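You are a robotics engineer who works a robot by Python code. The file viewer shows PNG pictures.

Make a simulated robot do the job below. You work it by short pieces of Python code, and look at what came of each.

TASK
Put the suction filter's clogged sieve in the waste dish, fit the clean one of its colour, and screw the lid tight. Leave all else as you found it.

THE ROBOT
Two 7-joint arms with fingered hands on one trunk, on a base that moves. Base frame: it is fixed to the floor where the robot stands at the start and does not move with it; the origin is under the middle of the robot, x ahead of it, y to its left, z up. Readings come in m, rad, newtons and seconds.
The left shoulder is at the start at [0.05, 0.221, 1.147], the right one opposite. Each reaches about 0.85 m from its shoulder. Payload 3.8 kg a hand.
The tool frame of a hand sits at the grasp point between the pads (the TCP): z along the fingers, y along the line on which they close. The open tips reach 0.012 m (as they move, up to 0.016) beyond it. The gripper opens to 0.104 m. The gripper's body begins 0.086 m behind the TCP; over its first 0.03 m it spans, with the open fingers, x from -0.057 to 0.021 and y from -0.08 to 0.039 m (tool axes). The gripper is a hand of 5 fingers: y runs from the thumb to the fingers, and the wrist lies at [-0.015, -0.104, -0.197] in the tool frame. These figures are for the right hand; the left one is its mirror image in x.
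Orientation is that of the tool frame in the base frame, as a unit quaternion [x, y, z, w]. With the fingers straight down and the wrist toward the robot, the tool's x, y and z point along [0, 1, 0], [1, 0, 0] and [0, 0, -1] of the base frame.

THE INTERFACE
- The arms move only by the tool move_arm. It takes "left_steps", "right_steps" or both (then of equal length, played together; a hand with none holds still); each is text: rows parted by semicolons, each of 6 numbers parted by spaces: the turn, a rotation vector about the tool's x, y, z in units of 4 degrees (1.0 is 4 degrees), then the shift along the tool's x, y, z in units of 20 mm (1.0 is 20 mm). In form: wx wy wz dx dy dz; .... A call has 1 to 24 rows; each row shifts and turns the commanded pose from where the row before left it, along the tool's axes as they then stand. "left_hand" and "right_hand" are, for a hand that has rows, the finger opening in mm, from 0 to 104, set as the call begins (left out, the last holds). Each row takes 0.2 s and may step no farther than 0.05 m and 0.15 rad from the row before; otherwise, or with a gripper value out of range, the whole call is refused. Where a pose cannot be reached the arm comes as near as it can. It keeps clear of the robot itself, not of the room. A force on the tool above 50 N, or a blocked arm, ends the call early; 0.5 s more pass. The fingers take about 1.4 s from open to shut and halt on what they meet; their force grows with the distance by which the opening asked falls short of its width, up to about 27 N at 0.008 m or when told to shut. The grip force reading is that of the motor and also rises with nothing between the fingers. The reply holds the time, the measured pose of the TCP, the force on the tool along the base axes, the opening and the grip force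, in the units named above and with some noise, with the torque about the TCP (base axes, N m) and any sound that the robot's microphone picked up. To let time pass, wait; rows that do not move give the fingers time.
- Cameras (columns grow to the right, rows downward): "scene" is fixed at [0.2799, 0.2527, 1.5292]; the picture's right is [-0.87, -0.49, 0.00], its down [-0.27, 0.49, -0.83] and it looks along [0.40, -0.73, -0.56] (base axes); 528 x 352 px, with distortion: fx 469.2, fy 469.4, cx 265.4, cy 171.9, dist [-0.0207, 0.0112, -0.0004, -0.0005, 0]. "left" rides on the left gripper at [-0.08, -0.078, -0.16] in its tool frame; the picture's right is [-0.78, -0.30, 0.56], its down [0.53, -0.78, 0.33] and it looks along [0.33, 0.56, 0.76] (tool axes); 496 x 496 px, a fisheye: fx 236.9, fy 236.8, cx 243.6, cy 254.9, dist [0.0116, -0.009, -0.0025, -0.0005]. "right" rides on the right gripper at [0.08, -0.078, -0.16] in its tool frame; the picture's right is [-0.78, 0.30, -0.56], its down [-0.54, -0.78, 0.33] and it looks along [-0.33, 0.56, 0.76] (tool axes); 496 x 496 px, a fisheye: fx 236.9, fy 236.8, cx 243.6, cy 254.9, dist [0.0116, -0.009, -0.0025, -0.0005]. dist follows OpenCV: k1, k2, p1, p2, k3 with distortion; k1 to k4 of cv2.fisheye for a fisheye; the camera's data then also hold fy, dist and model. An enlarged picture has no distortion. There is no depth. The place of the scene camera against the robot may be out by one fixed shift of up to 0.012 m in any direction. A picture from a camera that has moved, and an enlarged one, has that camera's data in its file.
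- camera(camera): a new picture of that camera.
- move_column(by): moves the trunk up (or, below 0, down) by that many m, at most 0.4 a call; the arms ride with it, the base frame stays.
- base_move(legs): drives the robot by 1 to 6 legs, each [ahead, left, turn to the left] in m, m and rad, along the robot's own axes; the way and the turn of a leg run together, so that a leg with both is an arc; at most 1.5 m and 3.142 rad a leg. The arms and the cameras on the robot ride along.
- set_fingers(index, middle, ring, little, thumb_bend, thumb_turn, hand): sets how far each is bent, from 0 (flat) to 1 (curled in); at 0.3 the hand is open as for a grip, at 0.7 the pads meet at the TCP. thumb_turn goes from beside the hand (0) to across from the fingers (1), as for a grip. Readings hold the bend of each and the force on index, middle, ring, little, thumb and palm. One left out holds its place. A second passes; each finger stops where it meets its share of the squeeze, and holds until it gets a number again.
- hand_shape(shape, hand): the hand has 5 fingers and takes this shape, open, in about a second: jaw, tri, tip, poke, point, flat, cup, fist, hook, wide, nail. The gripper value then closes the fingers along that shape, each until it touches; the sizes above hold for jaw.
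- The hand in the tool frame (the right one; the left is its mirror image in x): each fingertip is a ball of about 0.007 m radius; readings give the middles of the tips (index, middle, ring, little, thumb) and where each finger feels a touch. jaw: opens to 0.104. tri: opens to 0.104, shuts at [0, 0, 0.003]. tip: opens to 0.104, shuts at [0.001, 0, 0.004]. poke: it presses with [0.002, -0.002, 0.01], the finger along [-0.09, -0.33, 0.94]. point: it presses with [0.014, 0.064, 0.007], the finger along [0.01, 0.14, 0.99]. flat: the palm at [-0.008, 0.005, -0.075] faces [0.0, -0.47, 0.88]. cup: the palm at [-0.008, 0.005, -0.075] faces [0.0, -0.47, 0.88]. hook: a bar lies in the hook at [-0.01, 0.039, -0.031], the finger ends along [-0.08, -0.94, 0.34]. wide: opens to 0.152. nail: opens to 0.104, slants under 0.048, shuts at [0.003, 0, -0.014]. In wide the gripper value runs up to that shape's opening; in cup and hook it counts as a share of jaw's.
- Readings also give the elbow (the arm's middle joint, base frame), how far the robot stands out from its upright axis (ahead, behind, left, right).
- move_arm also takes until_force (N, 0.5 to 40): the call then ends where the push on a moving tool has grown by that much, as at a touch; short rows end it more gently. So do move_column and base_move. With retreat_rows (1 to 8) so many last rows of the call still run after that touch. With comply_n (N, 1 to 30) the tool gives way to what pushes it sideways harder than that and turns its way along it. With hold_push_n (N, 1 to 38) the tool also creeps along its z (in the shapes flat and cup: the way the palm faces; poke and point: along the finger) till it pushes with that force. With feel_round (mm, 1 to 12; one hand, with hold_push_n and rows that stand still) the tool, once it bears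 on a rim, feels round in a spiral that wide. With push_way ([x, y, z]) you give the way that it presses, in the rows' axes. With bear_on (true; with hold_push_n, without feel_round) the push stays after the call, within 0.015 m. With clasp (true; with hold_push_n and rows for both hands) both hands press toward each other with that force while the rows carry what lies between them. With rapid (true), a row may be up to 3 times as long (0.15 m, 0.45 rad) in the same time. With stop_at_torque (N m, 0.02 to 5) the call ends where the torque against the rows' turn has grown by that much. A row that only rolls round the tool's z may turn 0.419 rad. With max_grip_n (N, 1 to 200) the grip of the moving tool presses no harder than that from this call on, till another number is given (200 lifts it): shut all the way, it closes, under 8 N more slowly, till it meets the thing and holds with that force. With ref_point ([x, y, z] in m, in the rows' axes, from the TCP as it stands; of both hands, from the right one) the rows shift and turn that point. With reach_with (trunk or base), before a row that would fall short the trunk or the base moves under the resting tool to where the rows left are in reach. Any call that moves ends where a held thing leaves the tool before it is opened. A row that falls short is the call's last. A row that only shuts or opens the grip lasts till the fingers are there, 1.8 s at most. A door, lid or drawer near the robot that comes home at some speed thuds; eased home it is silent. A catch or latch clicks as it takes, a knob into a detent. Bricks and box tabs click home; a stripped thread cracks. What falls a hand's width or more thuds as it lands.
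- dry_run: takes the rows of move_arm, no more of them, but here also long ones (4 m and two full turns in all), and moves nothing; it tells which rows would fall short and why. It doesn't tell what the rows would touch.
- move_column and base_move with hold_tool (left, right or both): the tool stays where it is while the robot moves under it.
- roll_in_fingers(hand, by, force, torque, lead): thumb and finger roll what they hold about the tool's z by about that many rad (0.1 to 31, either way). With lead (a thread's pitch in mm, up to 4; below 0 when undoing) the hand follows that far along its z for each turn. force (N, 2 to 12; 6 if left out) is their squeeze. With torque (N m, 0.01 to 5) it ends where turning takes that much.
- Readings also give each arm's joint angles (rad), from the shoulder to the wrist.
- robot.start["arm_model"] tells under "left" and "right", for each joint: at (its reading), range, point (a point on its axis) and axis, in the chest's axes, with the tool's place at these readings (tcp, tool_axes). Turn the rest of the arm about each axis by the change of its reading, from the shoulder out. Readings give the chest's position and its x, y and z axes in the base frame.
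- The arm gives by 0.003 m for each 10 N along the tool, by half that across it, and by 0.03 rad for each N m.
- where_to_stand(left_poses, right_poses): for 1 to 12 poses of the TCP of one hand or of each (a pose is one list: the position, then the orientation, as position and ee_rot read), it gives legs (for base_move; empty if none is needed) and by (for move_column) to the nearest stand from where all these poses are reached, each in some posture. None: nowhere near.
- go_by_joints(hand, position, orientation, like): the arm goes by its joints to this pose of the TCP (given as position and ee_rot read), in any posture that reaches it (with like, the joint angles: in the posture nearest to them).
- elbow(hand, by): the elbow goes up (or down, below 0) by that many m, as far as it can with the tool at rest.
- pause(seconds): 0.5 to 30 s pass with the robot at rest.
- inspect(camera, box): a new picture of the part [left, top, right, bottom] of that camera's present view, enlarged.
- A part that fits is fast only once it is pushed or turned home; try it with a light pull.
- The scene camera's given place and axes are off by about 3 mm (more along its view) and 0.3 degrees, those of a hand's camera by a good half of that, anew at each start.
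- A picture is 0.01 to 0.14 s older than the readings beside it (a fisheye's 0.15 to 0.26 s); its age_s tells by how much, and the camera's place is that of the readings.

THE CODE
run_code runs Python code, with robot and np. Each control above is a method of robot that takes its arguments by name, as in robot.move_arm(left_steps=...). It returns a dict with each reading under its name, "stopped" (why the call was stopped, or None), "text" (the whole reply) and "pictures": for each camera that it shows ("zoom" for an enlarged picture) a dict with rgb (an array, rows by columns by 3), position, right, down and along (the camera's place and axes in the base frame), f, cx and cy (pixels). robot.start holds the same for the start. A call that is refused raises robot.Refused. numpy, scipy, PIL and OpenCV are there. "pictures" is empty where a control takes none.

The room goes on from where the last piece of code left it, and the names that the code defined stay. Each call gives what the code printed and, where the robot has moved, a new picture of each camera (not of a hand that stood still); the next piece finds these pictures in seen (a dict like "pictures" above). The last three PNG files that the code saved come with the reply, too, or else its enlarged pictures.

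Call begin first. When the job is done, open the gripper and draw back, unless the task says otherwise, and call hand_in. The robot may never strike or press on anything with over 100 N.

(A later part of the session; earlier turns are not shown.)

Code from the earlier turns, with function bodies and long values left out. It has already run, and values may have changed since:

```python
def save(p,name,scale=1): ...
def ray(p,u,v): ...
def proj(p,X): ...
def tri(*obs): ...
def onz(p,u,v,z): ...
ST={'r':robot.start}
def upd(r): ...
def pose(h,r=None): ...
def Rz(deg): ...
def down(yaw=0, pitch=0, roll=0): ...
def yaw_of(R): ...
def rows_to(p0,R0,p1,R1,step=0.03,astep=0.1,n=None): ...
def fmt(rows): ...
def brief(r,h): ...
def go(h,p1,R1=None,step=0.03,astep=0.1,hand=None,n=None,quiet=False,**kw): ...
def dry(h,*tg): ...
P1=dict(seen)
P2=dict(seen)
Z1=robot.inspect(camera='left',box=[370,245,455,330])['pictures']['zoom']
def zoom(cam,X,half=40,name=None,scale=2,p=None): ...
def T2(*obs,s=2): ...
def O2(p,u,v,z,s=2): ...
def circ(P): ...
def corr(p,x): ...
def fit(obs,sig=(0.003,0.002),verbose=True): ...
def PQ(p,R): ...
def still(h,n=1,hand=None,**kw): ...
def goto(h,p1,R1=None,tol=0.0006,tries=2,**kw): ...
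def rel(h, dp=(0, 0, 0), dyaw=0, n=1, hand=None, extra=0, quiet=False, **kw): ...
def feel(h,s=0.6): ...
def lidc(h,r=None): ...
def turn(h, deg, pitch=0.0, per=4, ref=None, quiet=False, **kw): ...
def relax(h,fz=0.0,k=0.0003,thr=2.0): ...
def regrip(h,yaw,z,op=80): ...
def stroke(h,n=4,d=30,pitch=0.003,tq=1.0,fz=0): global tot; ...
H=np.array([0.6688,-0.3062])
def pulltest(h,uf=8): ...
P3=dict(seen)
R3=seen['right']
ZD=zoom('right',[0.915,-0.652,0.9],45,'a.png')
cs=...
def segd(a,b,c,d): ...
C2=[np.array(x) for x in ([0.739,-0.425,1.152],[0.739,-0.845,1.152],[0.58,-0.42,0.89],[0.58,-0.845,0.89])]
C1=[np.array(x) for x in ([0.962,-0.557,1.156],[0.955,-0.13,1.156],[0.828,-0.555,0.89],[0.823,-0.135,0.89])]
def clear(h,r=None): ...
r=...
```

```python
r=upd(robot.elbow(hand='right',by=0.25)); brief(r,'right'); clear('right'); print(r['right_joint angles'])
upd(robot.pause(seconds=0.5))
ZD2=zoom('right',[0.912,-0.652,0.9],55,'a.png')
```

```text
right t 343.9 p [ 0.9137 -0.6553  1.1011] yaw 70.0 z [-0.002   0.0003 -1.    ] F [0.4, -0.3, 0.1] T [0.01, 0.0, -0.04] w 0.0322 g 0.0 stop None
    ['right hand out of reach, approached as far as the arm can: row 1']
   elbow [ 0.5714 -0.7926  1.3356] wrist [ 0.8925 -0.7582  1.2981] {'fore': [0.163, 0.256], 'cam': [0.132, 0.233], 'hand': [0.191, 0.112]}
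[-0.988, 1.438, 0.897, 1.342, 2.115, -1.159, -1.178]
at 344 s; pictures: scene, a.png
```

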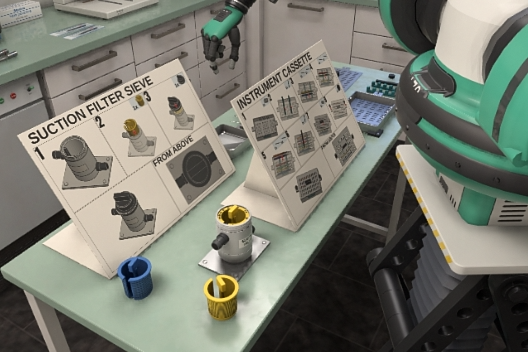

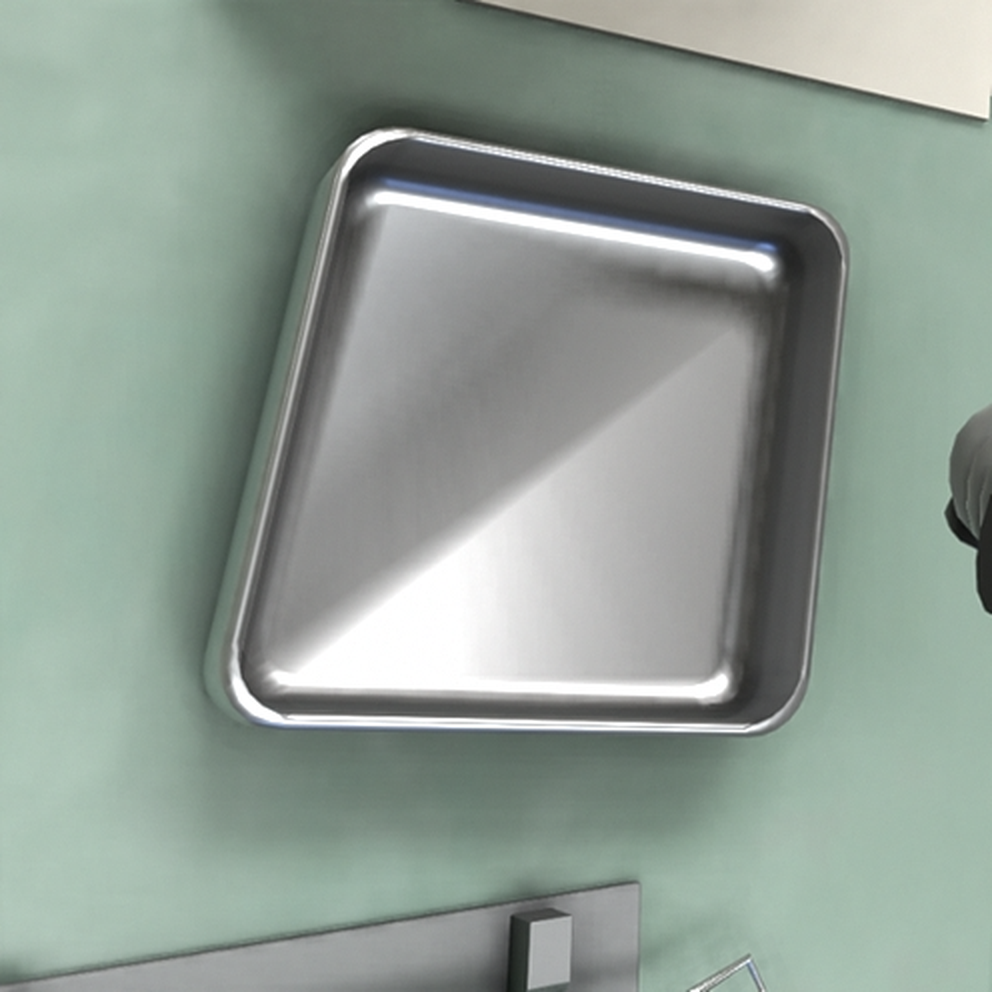

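```python
cs=[T2((ZD2,a,b),(ZD,c,d)) for a,b,c,d in [(835,218,612,194),(793,720,775,465),(240,712,502,710),(365,140,320,410)]]
for c in cs: print(c)
print(np.mean([c[0] for c in cs],0))
for z in (1.06,1.02,0.99,0.965,0.95):
    r=go('right',[0.912,-0.652,z],down(70),step=0.015,until_force=6); o=clear('right'); print(r['right_joint angles'])
    if o['fore'][0]<0.085 or r['stopped']: break
```

```text
(array([ 0.9613, -0.6013,  0.9089]), [0.0001, 0.0001])
(array([ 0.9642, -0.706 ,  0.9011]), [0.0007, 0.0007])
(array([ 0.8606, -0.7052,  0.9006]), [0.0008, 0.0008])
(array([ 0.8599, -0.6015,  0.9093]), [0.0002, 0.0002])
[ 0.9115 -0.6535  0.905 ]
right t 346.5 p [ 0.9123 -0.6525  1.059 ] yaw 70.0 z [-0.002   0.0003 -1.    ] F [0.1, -1.0, -0.2] T [0.02, -0.01, 0.01] w 0.0322 g 0.0 stop None
    ["right joints allow a turn about the tool's z of: [3.665, -0.698]"]
   elbow [ 0.5703 -0.7903  1.3291] wrist [ 0.8911 -0.7554  1.256 ] {'fore': [0.135, 0.233], 'cam': [0.098, 0.216], 'hand': [0.177, 0.104]}
[-0.935, 1.454, 0.738, 1.332, 2.171, -1.07, -1.237]
right t 348.5 p [ 0.9128 -0.6518  1.0191] yaw 69.9 z [ 0.0023  0.0016 -1.    ] F [0.9, -0.2, 0.4] T [0.0, -0.05, -0.01] w 0.0322 g 0.0 stop None
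    ["right joints allow a turn about the tool's z of: [3.316, -0.349]"]
   elbow [ 0.5806 -0.7828  1.3319] wrist [ 0.8906 -0.7549  1.2159] {'fore': [0.113, 0.219], 'cam': [0.076, 0.203], 'hand': [0.164, 0.102]}
[-0.986, 1.511, 0.632, 1.292, 2.318, -0.96, -1.351]
right t 350.7 p [ 0.911  -0.6498  0.9893] yaw 69.9 z [ 0.0043  0.0013 -1.    ] F [0.1, 0.3, 0.6] T [0.01, 0.01, -0.02] w 0.0322 g 0.1 stop None
    ["right joints allow a turn about the tool's z of: [0.698, -0.175]"]
   elbow [ 0.5945 -0.7743  1.3325] wrist [ 0.8884 -0.7529  1.1861] {'fore': [0.097, 0.211], 'cam': [0.069, 0.193], 'hand': [0.153, 0.1]}
[-1.037, 1.585, 0.525, 1.253, 2.499, -0.871, -1.473]
right t 352.1 p [ 0.912  -0.6521  0.9659] yaw 70.2 z [-0.0089 -0.0045 -0.9999] F [-0.6, -0.1, -0.3] T [-0.03, 0.0, 0.01] w 0.0322 g 0.1 stop None
    ["right joints allow a turn about the tool's z of: [0.524, 0.0]"]
   elbow [ 0.6152 -0.7614  1.3441] wrist [ 0.8926 -0.7541  1.1635] {'fore': [0.094, 0.208], 'cam': [0.077, 0.186], 'hand': [0.154, 0.104]}
[-1.168, 1.686, 0.487, 1.182, 2.733, -0.829, -1.627]
right t 353.0 p [ 0.9115 -0.6524  0.9537] yaw 70.3 z [ 0.0069 -0.0073 -0.9999] F [-0.5, 0.2, -0.1] T [-0.01, 0.0, 0.0] w 0.0322 g 0.1 stop None
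    ['right hand out of reach, approached as far as the arm can: row 2 (row 2: joint 1, 5 at its end (1 is at the shoulder); short by 0.004 m and 0.0 rad)', "right joints allow a turn about the tool's z of: [0.175, 0.0]"]
   elbow [ 0.6212 -0.7546  1.3472] wrist [ 0.8892 -0.7539  1.1513] {'fore': [0.088, 0.207], 'cam': [0.08, 0.184], 'hand': [0.15, 0.105]}
[-1.18, 1.733, 0.41, 1.166, 2.868, -0.791, -1.721]
at 353 s; pictures: scene, right
```

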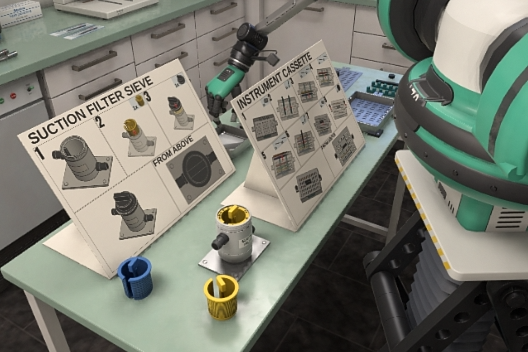

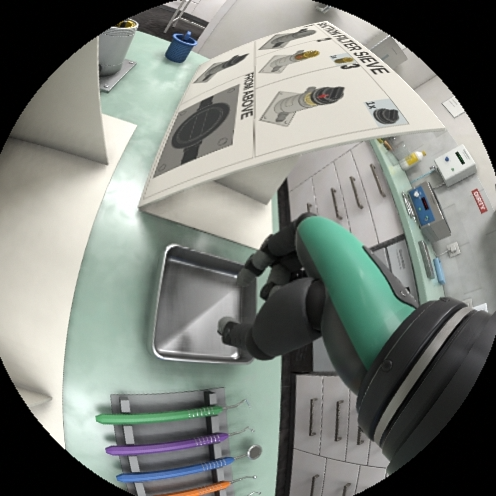

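```python
r=go('right',[0.912,-0.652,0.975],down(60),step=0.015,astep=0.05,until_force=6); clear('right'); print(r['right_joint angles'])
dry('right',([0.912,-0.652,0.955],down(60)),([0.912,-0.652,0.935],down(60)))
r=go('right',[0.912,-0.652,0.955],down(60),step=0.01,until_force=6); o=clear('right'); print(r['right_joint angles'])
if o['fore'][0]>0.07:
    r=go('right',[0.912,-0.652,0.938],down(60),step=0.01,until_force=6); o=clear('right'); print(r['right_joint angles'])
Zs=zoom('scene',[0.76,-0.75,1.16],60,'a.png')
```

```text
right t 354.4 p [ 0.9115 -0.6508  0.9774] yaw 59.7 z [-0.0009  0.0044 -1.    ] F [0.5, -0.7, 0.4] T [0.0, -0.05, -0.02] w 0.0322 g 0.0 stop None
    ["right joints allow a turn about the tool's z of: [0.524, 0.0]"]
   elbow [ 0.5817 -0.7881  1.3227] wrist [ 0.8722 -0.749   1.174 ] {'fore': [0.08, 0.212], 'cam': [0.066, 0.181], 'hand': [0.135, 0.105]}
[-0.881, 1.51, 0.4, 1.319, 2.368, -0.749, -1.269]
every row is in reach
right fingertips at the last pose, as now bent (base frame): [[0.924, -0.634, 0.93], [0.918, -0.661, 0.981], [0.931, -0.671, 0.989], [0.94, -0.678, 0.996], [0.901, -0.673, 0.931]]
right t 355.8 p [ 0.9109 -0.6537  0.9542] yaw 60.0 z [-0.0009  0.0044 -1.    ] F [-0.7, -0.9, 0.8] T [0.03, 0.02, -0.03] w 0.0322 g 0.0 stop None
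    ["right joints allow a turn about the tool's z of: [0.0, -0.175]"]
   elbow [ 0.607  -0.7693  1.3459] wrist [ 0.872  -0.7521  1.1508] {'fore': [0.078, 0.21], 'cam': [0.074, 0.176], 'hand': [0.133, 0.109]}
[-1.011, 1.656, 0.293, 1.26, 2.758, -0.653, -1.52]
right t 356.9 p [ 0.9125 -0.6515  0.9395] yaw 59.9 z [ 0.0062 -0.0079 -1.    ] F [0.0, -0.2, -0.1] T [-0.01, 0.02, -0.02] w 0.0322 g 0.0 stop None
    ["right joints allow a turn about the tool's z of: [0.175, 0.0]"]
   elbow [ 0.618  -0.7599  1.3442] wrist [ 0.8721 -0.7474  1.137 ] {'fore': [0.072, 0.204], 'cam': [0.083, 0.168], 'hand': [0.134, 0.108]}
[-1.182, 1.705, 0.389, 1.234, 2.882, -0.62, -1.606]
Traceback (most recent call last):
  File "code44", line 7, in <module>
    Zs=zoom('scene',[0.76,-0.75,1.16],60,'a.png')
  File "code12", line 5, in zoom
    Z=robot.inspect(camera=cam,box=[int(u-half),int(v-half),int(u+half),int(v+half)])['pictures']['zoom']
      ~~~~~~~~~~~~~^^^^^^^^^^^^^^^^^^^^^^^^^^^^^^^^^^^^^^^^^^^^^^^^^^^^^^^^^^^^^^^^^^
Refused: -17 is not a number from 0 to 352
at 357 s; pictures: scene, right
```

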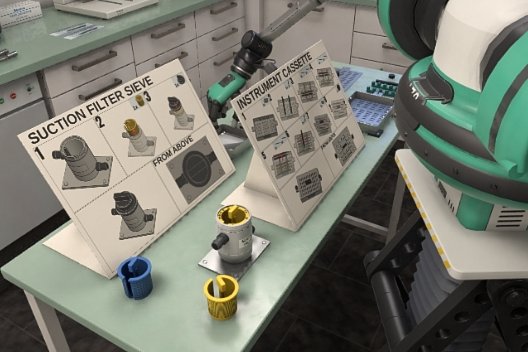

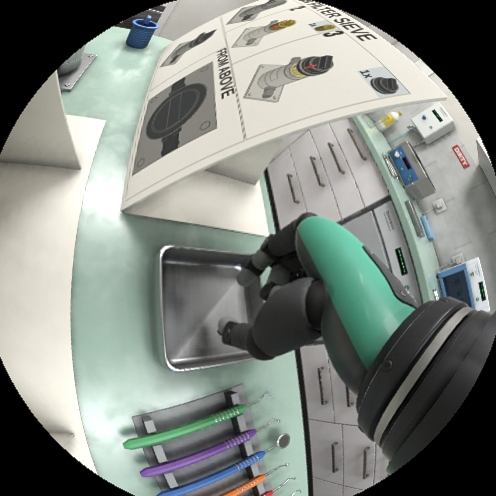

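```python
def zoom(cam,X,half=40,name=None,scale=2,p=None):
    p=p or robot.camera(camera=cam)['pictures'][cam]
    u,v=proj(p,X); Hh,W=p['rgb'].shape[:2]
    box=[int(max(0,u-half)),int(max(0,v-half)),int(min(W,u+half)),int(min(Hh,v+half))]
    Z=robot.inspect(camera=cam,box=box)['pictures']['zoom']
    if name: save(Z,name,scale)
    return Z
for z,yw in ((0.96,60),(0.99,63),(1.03,68),(1.08,70),(1.16,70),(1.27,60)):
    r=go('right',[0.912,-0.652,z],down(yw),step=0.02,until_force=8 if z<1.1 else 20,quiet=True); o=clear('right')
    if r['stopped']: print(r['stopped']); break
brief(r,'right')
dry('right',([0.80,-0.45,1.27],down(30)),([0.66,-0.29,1.25],down(10)),([0.669,-0.306,1.10],down(0)),([0.669,-0.306,0.99],down(0)))
```

```text
elbow [ 0.604  -0.7697  1.343 ] wrist [ 0.8771 -0.7488  1.1574] {'fore': [0.082, 0.207], 'cam': [0.075, 0.173], 'hand': [0.138, 0.107]}
   elbow [ 0.5772 -0.7858  1.3211] wrist [ 0.8783 -0.7555  1.1855] {'fore': [0.088, 0.217], 'cam': [0.066, 0.191], 'hand': [0.143, 0.107]}
   elbow [ 0.5692 -0.7898  1.3141] wrist [ 0.8837 -0.7521  1.2249] {'fore': [0.11, 0.221], 'cam': [0.076, 0.205], 'hand': [0.161, 0.101]}
   elbow [ 0.5664 -0.7922  1.3104] wrist [ 0.8916 -0.7532  1.2787] {'fore': [0.141, 0.242], 'cam': [0.115, 0.223], 'hand': [0.184, 0.105]}
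   elbow [ 0.5719 -0.7922  1.3145] wrist [ 0.8902 -0.7529  1.3577] {'fore': [0.184, 0.29], 'cam': [0.183, 0.264], 'hand': [0.209, 0.135]}
   elbow [ 0.5768 -0.7905  1.3298] wrist [ 0.8728 -0.752   1.4657] {'fore': [0.229, 0.376], 'cam': [0.284, 0.339], 'hand': [0.273, 0.223]}
right t 372.6 p [ 0.9128 -0.6543  1.2689] yaw 59.7 z [ 0.0025  0.0014 -1.    ] F [-0.2, 0.7, -0.6] T [-0.02, -0.01, 0.03] w 0.0322 g 0.1 stop None
    ["right joints allow a turn about the tool's z of: [3.665, -1.047]"]
right hand would fall short: row 4 (row 4: joint 1, 2 at its end (1 is at the shoulder); short by 0.035 m and 0.0 rad; another posture of the arm reaches the last pose; with reach_with the robot looks for a place from which the rows are in reach)
right fingertips at the last pose, as now bent (base frame): [[0.691, -0.305, 0.989], [0.665, -0.314, 1.04], [0.662, -0.33, 1.048], [0.661, -0.342, 1.055], [0.646, -0.305, 0.99]]
at 373 s; pictures: scene, right
```

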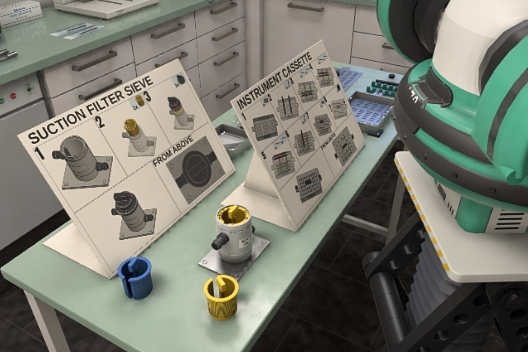

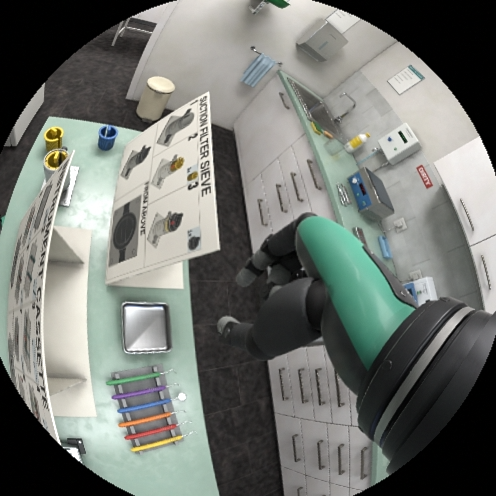

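```python
def card_pts(C):
    u=np.linspace(0,1,40)[:,None,None]; v=np.linspace(0,1,30)[None,:,None]
    return (((C[0]*(1-u)+C[1]*u)*(1-v))+((C[2]*(1-u)+C[3]*u)*v)).reshape(-1,3)
CP2,CP1=card_pts(C2),card_pts(C1)
def clear(h,r=None):
    r=r or ST['r']; p,R=pose(h,r); s=1 if h=='right' else -1
    w=p+R.apply([-0.015*s,-0.104,-0.197]); e=np.array(r[h+'_elbow']); cam=p+R.apply([0.08*s,-0.078,-0.16]); palm=p+R.apply([-0.018*s,0,-0.08])
    out={}
    for nm,(a,b) in dict(elb=(e,e),fore=(e,w),cam=(w,cam),hand=(w,palm)).items():
        A=a+(b-a)*np.linspace(0,1,25)[:,None]
        out[nm]=[round(float(np.linalg.norm(A[:,None]-C[None],axis=2).min()),3) for C in (CP2,CP1)]
    print('   p',p,'elbow',e,out,np.array(r[h+'_joint angles']).round(2)); return out
for p,yw in (([0.82,-0.48,1.27],35),([0.72,-0.34,1.25],15),([0.68,-0.30,1.18],0),([0.669,-0.306,1.12],0)):
    r=go('right',p,down(yw),step=0.025,quiet=True); o=clear('right'); print([l for l in r['text'].split('\n') if 'reach' in l])
    if r['stopped'] or o['elb'][0]<0.13: break
```

```text
p [ 0.8223 -0.4776  1.2694] elbow [ 0.5672 -0.7917  1.3252] {'elb': [0.244, 0.489], 'fore': [0.242, 0.378], 'cam': [0.279, 0.369], 'hand': [0.218, 0.232]} [-0.6   1.41  1.04  2.17  1.45 -1.4   0.4 ]
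[]
   p [ 0.7192 -0.3447  1.2522] elbow [ 0.6392 -0.7172  1.4496] {'elb': [0.314, 0.465], 'fore': [0.314, 0.442], 'cam': [0.314, 0.422], 'hand': [0.192, 0.294]} [-0.7   1.96  1.04  2.44  1.34 -1.46  1.48]
[]
   p [ 0.6798 -0.2989  1.1802] elbow [ 0.6735 -0.6078  1.4863] {'elb': [0.341, 0.441], 'fore': [0.291, 0.434], 'cam': [0.299, 0.399], 'hand': [0.164, 0.296]} [-0.88  2.37  1.03  2.42  1.3  -1.52  2.12]
[]
   p [ 0.6672 -0.3061  1.1209] elbow [ 0.6893 -0.5866  1.466 ] {'elb': [0.318, 0.414], 'fore': [0.252, 0.408], 'cam': [0.263, 0.384], 'hand': [0.133, 0.28]} [-0.99  2.42  0.91  2.47  1.12 -1.48  2.28]
[]
at 380 s; pictures: scene, right
```

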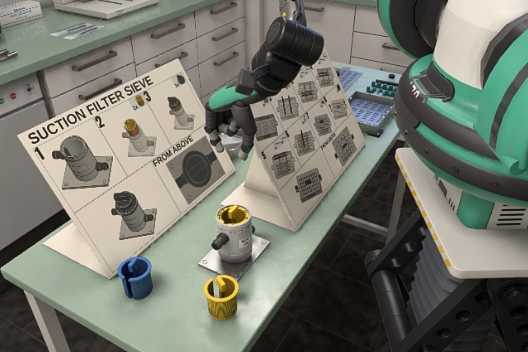

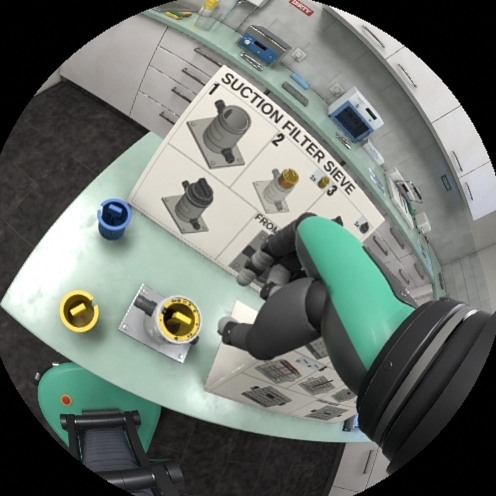

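```python
r=upd(robot.elbow(hand='right',by=-0.12)); brief(r,'right'); clear('right')
dry('right',([0.669,-0.306,1.05],down(0)),([0.669,-0.306,0.985],down(0)))
upd(robot.pause(seconds=0.5))
B1=zoom('right',[*H,0.975],45,'a.png')
```

```text
right t 380.8 p [ 0.6678 -0.306   1.1209] yaw -0.2 z [ 0.  0. -1.] F [0.2, 0.1, 0.0] T [0.0, -0.04, -0.02] w 0.0322 g 0.1 stop None
    ['right hand out of reach, approached as far as the arm can: row 1']
   p [ 0.6678 -0.306   1.1209] elbow [ 0.7001 -0.598   1.4326] {'elb': [0.283, 0.383], 'fore': [0.242, 0.382], 'cam': [0.263, 0.384], 'hand': [0.133, 0.28]} [-1.14  2.35  1.04  2.46  1.06 -1.58  2.22]
right hand would fall short: row 2 (row 2: joint 1, 2 at its end (1 is at the shoulder); short by 0.051 m and 0.0 rad; another posture of the arm reaches the last pose; with reach_with the robot looks for a place from which the rows are in reach)
right fingertips at the last pose, as now bent (base frame): [[0.69, -0.306, 0.98], [0.665, -0.315, 1.031], [0.662, -0.331, 1.039], [0.661, -0.342, 1.046], [0.645, -0.306, 0.981]]
at 381 s; pictures: scene, a.png
```

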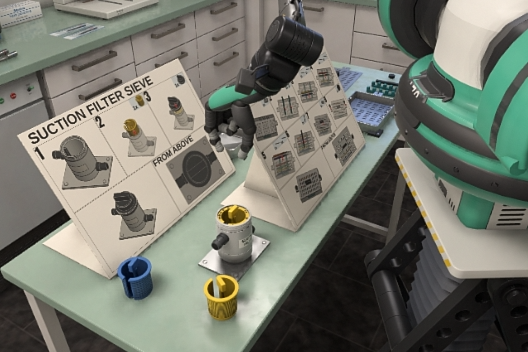

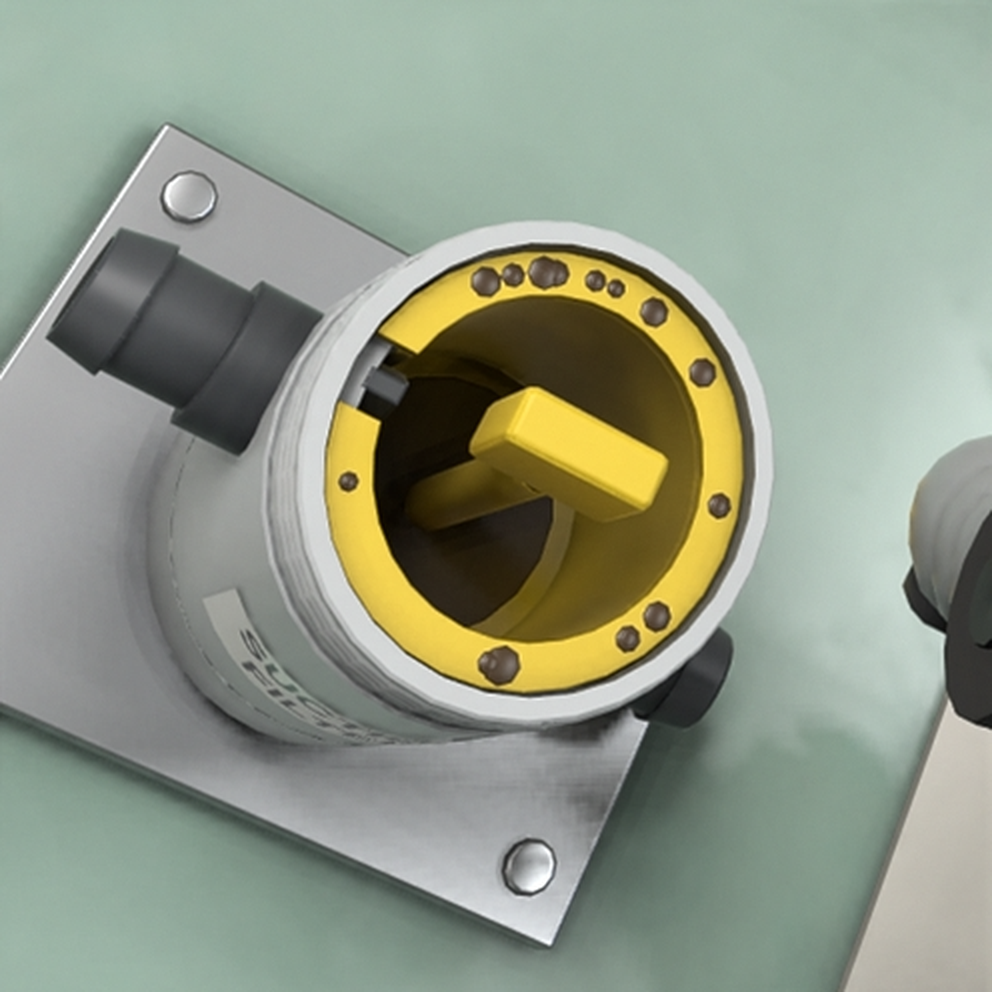

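```python
print('cabinet',onz(P3['left'],262,478,0.0),ray(P3['left'],271,392))
r=go('right',[0.72,-0.33,1.25],down(15)); clear('right')
r=upd(robot.base_move(legs=[[0,0,-0.53],[-0.10,0.20,0]])); print(r['robot x, y, heading'],r['stopped']); brief(r,'right'); brief(r,'left'); clear('right')
```

```text
cabinet [-0.6024  0.5523  0.    ] (array([0.3019, 0.0298, 1.1798]), array([-0.2459,  0.4208, -0.8732]))
right t 383.4 p [ 0.7189 -0.3294  1.2475] yaw 15.3 z [-0.0072  0.0005 -1.    ] F [0.9, 0.3, -0.9] T [-0.01, 0.01, 0.03] w 0.0322 g 0.0 stop None
    ["right joints allow a turn about the tool's z of: [1.571, -4.014]"]
   p [ 0.7189 -0.3294  1.2475] elbow [ 0.6399 -0.7003  1.4689] {'elb': [0.332, 0.471], 'fore': [0.317, 0.443], 'cam': [0.315, 0.418], 'hand': [0.193, 0.29]} [-0.66  2.05  0.98  2.41  1.37 -1.4   1.53]
[0.1989, -0.148, 0.009] None
right t 387.7 p [ 0.5747 -0.3336  1.2488] yaw -14.9 z [-0.008   0.0039 -1.    ] F [0.4, 0.0, 0.2] T [-0.03, 0.01, -0.05] w 0.0322 g 0.0 stop None
left t 387.7 p [0.4691 0.2709 1.0192] yaw 0.6 z [-0.0014  0.0042 -1.    ] F [-0.5, -0.3, -0.4] T [0.0, 0.0, 0.0] w 0.0429 g 27.0 stop None
   p [ 0.5747 -0.3336  1.2488] elbow [ 0.3238 -0.6143  1.4713] {'elb': [0.524, 0.714], 'fore': [0.411, 0.566], 'cam': [0.386, 0.504], 'hand': [0.255, 0.424]} [-0.66  2.05  0.98  2.41  1.37 -1.4   1.53]
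at 388 s; pictures: scene, right, left
```

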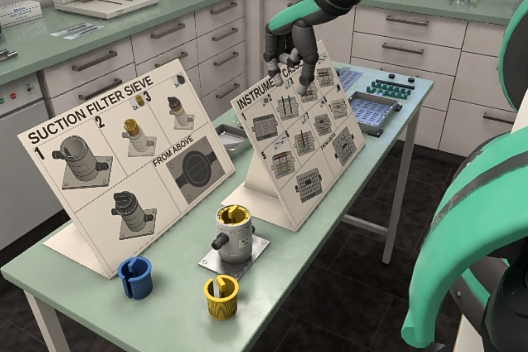

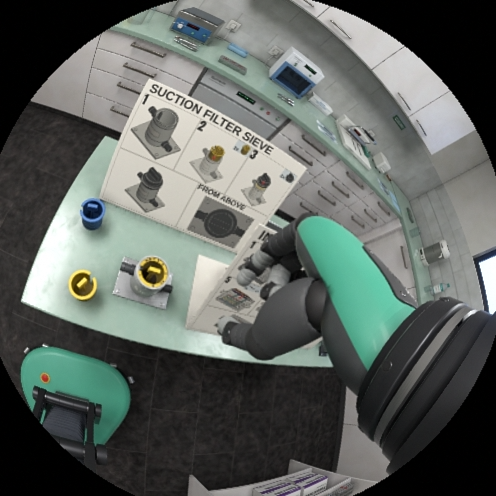

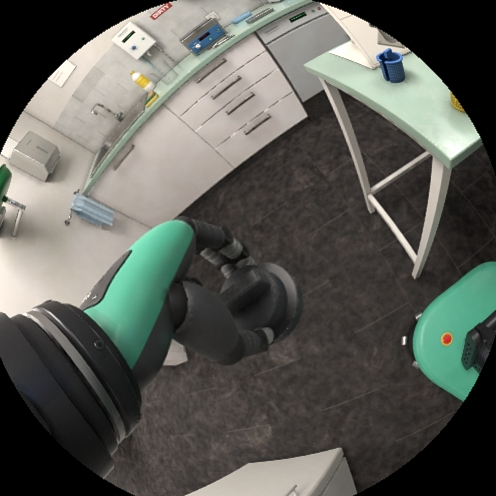

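```python
r=go('right',[0.669,-0.29,1.18],down(0)); clear('right')
r=upd(robot.elbow(hand='right',by=-0.25)); clear('right')
r=goto('right',[0.669,-0.306,1.10],down(0)); clear('right')
dry('right',([0.669,-0.306,1.05],down(0)),([0.669,-0.306,0.985],down(0)))
dry('right',([0.64,-0.24,1.08],down(-60)),([0.616,-0.181,1.08],down(-122)),([0.616,-0.181,0.94],down(-122)))
upd(robot.pause(seconds=0.5))
B2=zoom('right',[*H,0.975],50,'a.png')
```

```text
right t 389.2 p [ 0.6709 -0.2931  1.1818] yaw 0.0 z [ 0.     -0.0028 -1.    ] F [0.0, -0.3, 0.5] T [-0.01, -0.03, 0.04] w 0.0322 g 0.0 stop None
    ["right joints allow a turn about the tool's z of: [0.873, -2.094]"]
   p [ 0.6709 -0.2931  1.1818] elbow [ 0.3914 -0.5703  1.466 ] {'elb': [0.468, 0.65], 'fore': [0.308, 0.45], 'cam': [0.308, 0.408], 'hand': [0.172, 0.304]} [-0.92  2.28  0.94  2.1   1.22 -1.04  1.35]
   p [ 0.6713 -0.2933  1.1817] elbow [ 0.3955 -0.5851  1.428 ] {'elb': [0.441, 0.629], 'fore': [0.307, 0.449], 'cam': [0.307, 0.408], 'hand': [0.172, 0.304]} [-1.13  2.21  1.16  2.1   1.15 -1.16  1.29]
right t 393.4 p [ 0.6701 -0.3064  1.1007] yaw -0.0 z [ 0.0014  0.0099 -0.9999] F [-0.6, 0.4, 0.1] T [-0.04, 0.01, -0.01] w 0.0322 g 0.1 stop None
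    ["right joints allow a turn about the tool's z of: [0.698, -0.524]"]
   p [ 0.6701 -0.3064  1.1007] elbow [ 0.4045 -0.5693  1.4476] {'elb': [0.446, 0.629], 'fore': [0.248, 0.414], 'cam': [0.248, 0.373], 'hand': [0.124, 0.269]} [-1.01  2.32  0.77  2.1   0.98 -0.89  1.53]
right hand would fall short: row 2 (row 2: joint 1, 2 at its end (1 is at the shoulder); short by 0.008 m and 0.0 rad; another posture of the arm reaches the last pose; with reach_with the robot looks for a place from which the rows are in reach)
right fingertips at the last pose, as now bent (base frame): [[0.692, -0.307, 0.98], [0.666, -0.316, 1.032], [0.663, -0.332, 1.04], [0.662, -0.343, 1.047], [0.647, -0.307, 0.982]]
right hand would fall short: row 1, 2, 3 (row 1: joint 1, 2 at its end (1 is at the shoulder); short by 0.038 m and 0.524 rad; another posture of the arm reaches the last pose; with reach_with the robot looks for a place from which the rows are in reach)
right fingertips at the last pose, as now bent (base frame): [[0.605, -0.201, 0.935], [0.611, -0.174, 0.986], [0.599, -0.163, 0.994], [0.591, -0.156, 1.001], [0.629, -0.163, 0.936]]
at 394 s; pictures: scene, right, a.png
```

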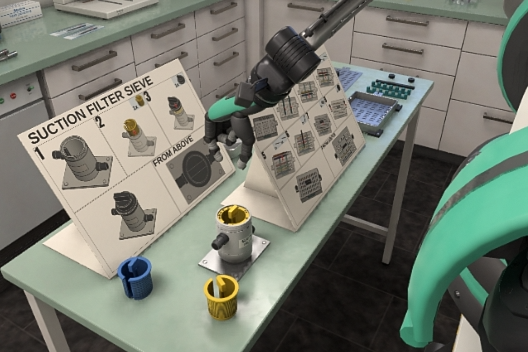

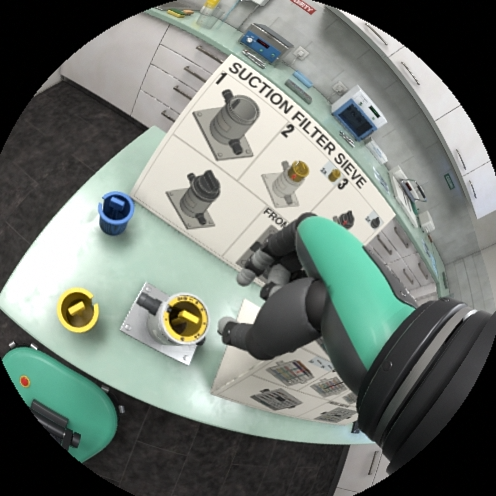

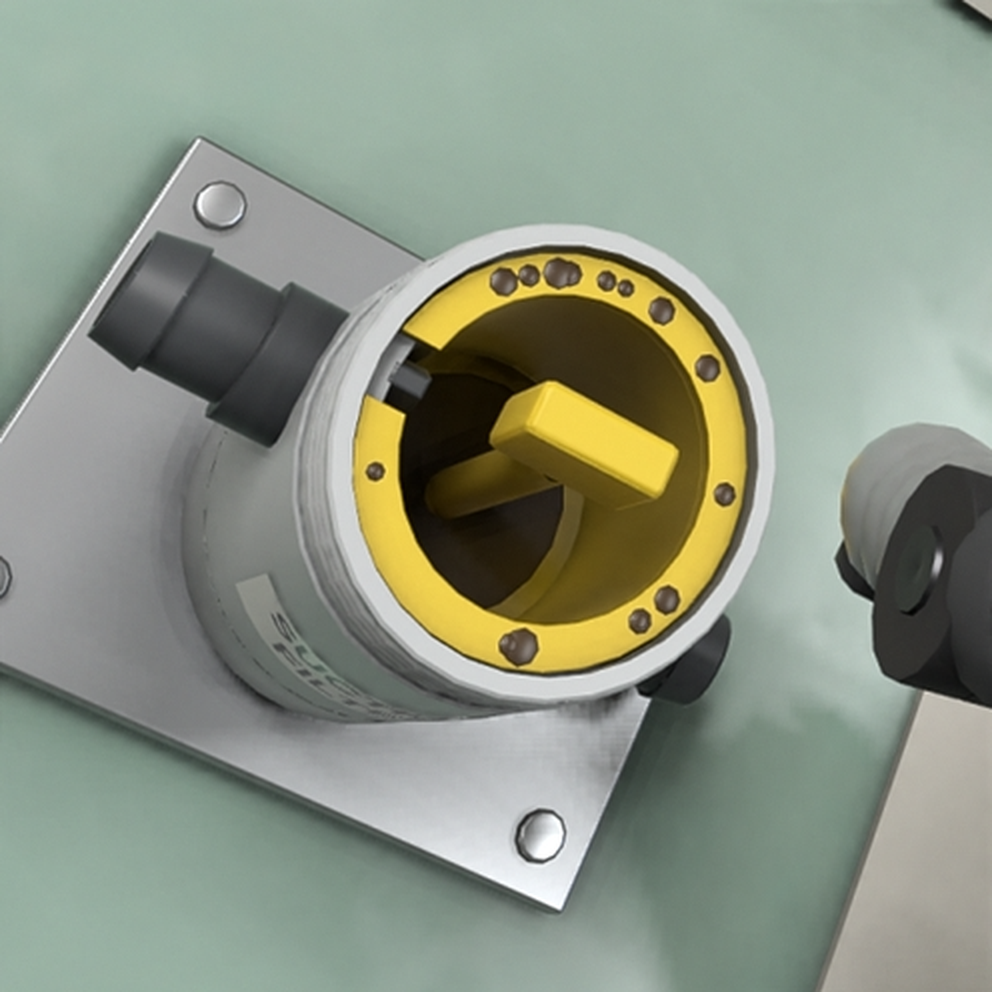

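```python
r=go('right',[0.62,-0.32,1.22],down(0),quiet=True); r=go('right',[0.54,-0.42,1.29],down(0)); clear('right')
NAT=[0.9,0.7,-0.7,1.9,0.7,-1.7,0.9]
r=upd(robot.go_by_joints(hand='right',position=[0.58,-0.38,1.26],orientation=list(map(float,down(0).as_quat())),like=NAT)); brief(r,'right'); clear('right')
```

```text
right t 397.1 p [ 0.5432 -0.4173  1.2911] yaw -0.2 z [-0.     -0.0028 -1.    ] F [-0.2, -0.5, 0.0] T [0.02, 0.0, 0.04] w 0.0321 g 0.0 stop None
    ["right joints allow a turn about the tool's z of: [2.269, -3.665]"]
   p [ 0.5432 -0.4173  1.2911] elbow [ 0.2377 -0.662   1.3623] {'elb': [0.538, 0.747], 'fore': [0.45, 0.618], 'cam': [0.415, 0.574], 'hand': [0.294, 0.469]} [-0.27  1.55  0.81  2.44  1.47 -1.52  0.86]
right t 399.8 p [ 0.5794 -0.3806  1.2588] yaw -0.0 z [-0.0014 -0.0042 -1.    ] F [-0.4, 0.4, -1.5] T [0.0, 0.01, 0.02] w 0.0321 g 0.0 stop None
   p [ 0.5794 -0.3806  1.2588] elbow [ 0.3117 -0.6378  1.3095] {'elb': [0.447, 0.655], 'fore': [0.402, 0.569], 'cam': [0.378, 0.526], 'hand': [0.247, 0.422]} [ 0.88  1.24 -0.46  2.39  1.19 -1.66  0.92]
at 400 s; pictures: scene, right
```

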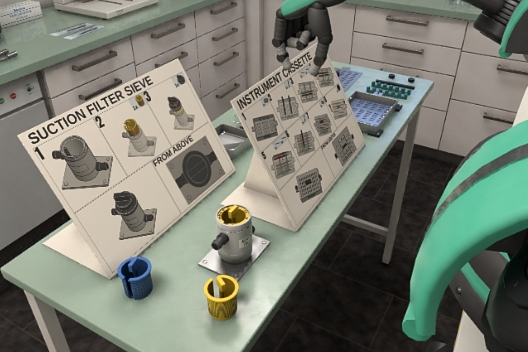

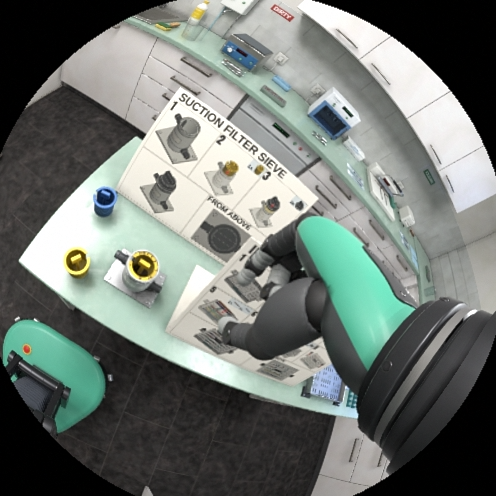

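```python
r=go('right',[0.66,-0.30,1.2],down(0),quiet=True)
r=goto('right',[0.669,-0.306,1.06],down(0)); clear('right')
dry('right',([0.669,-0.306,1.02],down(0)),([0.669,-0.306,0.985],down(0)))
dry('right',([0.64,-0.24,1.08],down(-60)),([0.616,-0.181,1.08],down(-122)),([0.616,-0.181,0.94],down(-122)))
upd(robot.pause(seconds=0.6)); B3=zoom('right',[*H,0.965],60,'a.png')
r=go('right',[0.669,-0.29,1.07],down(-70)); clear('right')
upd(robot.pause(seconds=0.8)); B4=zoom('right',[*H,0.965],60,'b.png')
r=go('right',[0.669,-0.306,1.07],down(45)); clear('right')
upd(robot.pause(seconds=0.8)); B5=zoom('right',[*H,0.965],60,'c.png')
```

```text
right t 405.0 p [ 0.6698 -0.3064  1.0608] yaw 0.2 z [-0.0042 -0.0042 -1.    ] F [-0.6, -0.2, 0.7] T [0.03, 0.02, -0.01] w 0.0321 g 0.1 stop None
    ["right joints allow a turn about the tool's z of: [0.873, -3.665]"]
   p [ 0.6698 -0.3064  1.0608] elbow [ 0.3627 -0.5737  1.2176] {'elb': [0.356, 0.563], 'fore': [0.228, 0.396], 'cam': [0.228, 0.355], 'hand': [0.113, 0.251]} [ 0.74  0.87 -0.93  2.06  0.56 -1.38  0.99]
every row is in reach
right fingertips at the last pose, as now bent (base frame): [[0.691, -0.304, 0.981], [0.665, -0.313, 1.031], [0.662, -0.329, 1.04], [0.661, -0.34, 1.047], [0.646, -0.304, 0.981]]
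right hand would fall short: row 3 (row 3: joint 3, 7 at its end (1 is at the shoulder); short by 0.128 m and 0.017 rad; another posture of the arm reaches the last pose; with reach_with the robot looks for a place from which the rows are in reach)
right fingertips at the last pose, as now bent (base frame): [[0.605, -0.198, 0.935], [0.611, -0.171, 0.986], [0.599, -0.16, 0.994], [0.59, -0.153, 1.001], [0.628, -0.16, 0.936]]
right t 408.6 p [ 0.6692 -0.2874  1.0707] yaw -70.1 z [ 0.002   0.0003 -1.    ] F [-0.2, 0.7, 0.4] T [0.01, 0.03, -0.01] w 0.0321 g 0.0 stop None
    ["right joints allow a turn about the tool's z of: [0.698, -5.061]"]
   p [ 0.6692 -0.2874  1.0707] elbow [ 0.47   -0.4922  1.2825] {'elb': [0.298, 0.495], 'fore': [0.243, 0.351], 'cam': [0.252, 0.247], 'hand': [0.15, 0.271]} [ 1.29  0.53 -1.48  1.72  0.86 -2.02  2.31]
right t 414.0 p [ 0.6703 -0.3069  1.0704] yaw 45.0 z [ 0.0029 -0.0034 -1.    ] F [0.1, -0.5, -0.2] T [-0.01, -0.01, -0.02] w 0.0321 g 0.1 stop None
    ["right joints allow a turn about the tool's z of: [2.793, -2.967]"]
   p [ 0.6703 -0.3069  1.0704] elbow [ 0.3709 -0.6119  1.335 ] {'elb': [0.41, 0.611], 'fore': [0.179, 0.365], 'cam': [0.179, 0.365], 'hand': [0.115, 0.244]} [ 1.48  1.09 -1.71  1.92  1.39 -0.73  0.1 ]
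at 415 s; pictures: scene, right, a.png, b.png, c.png
```

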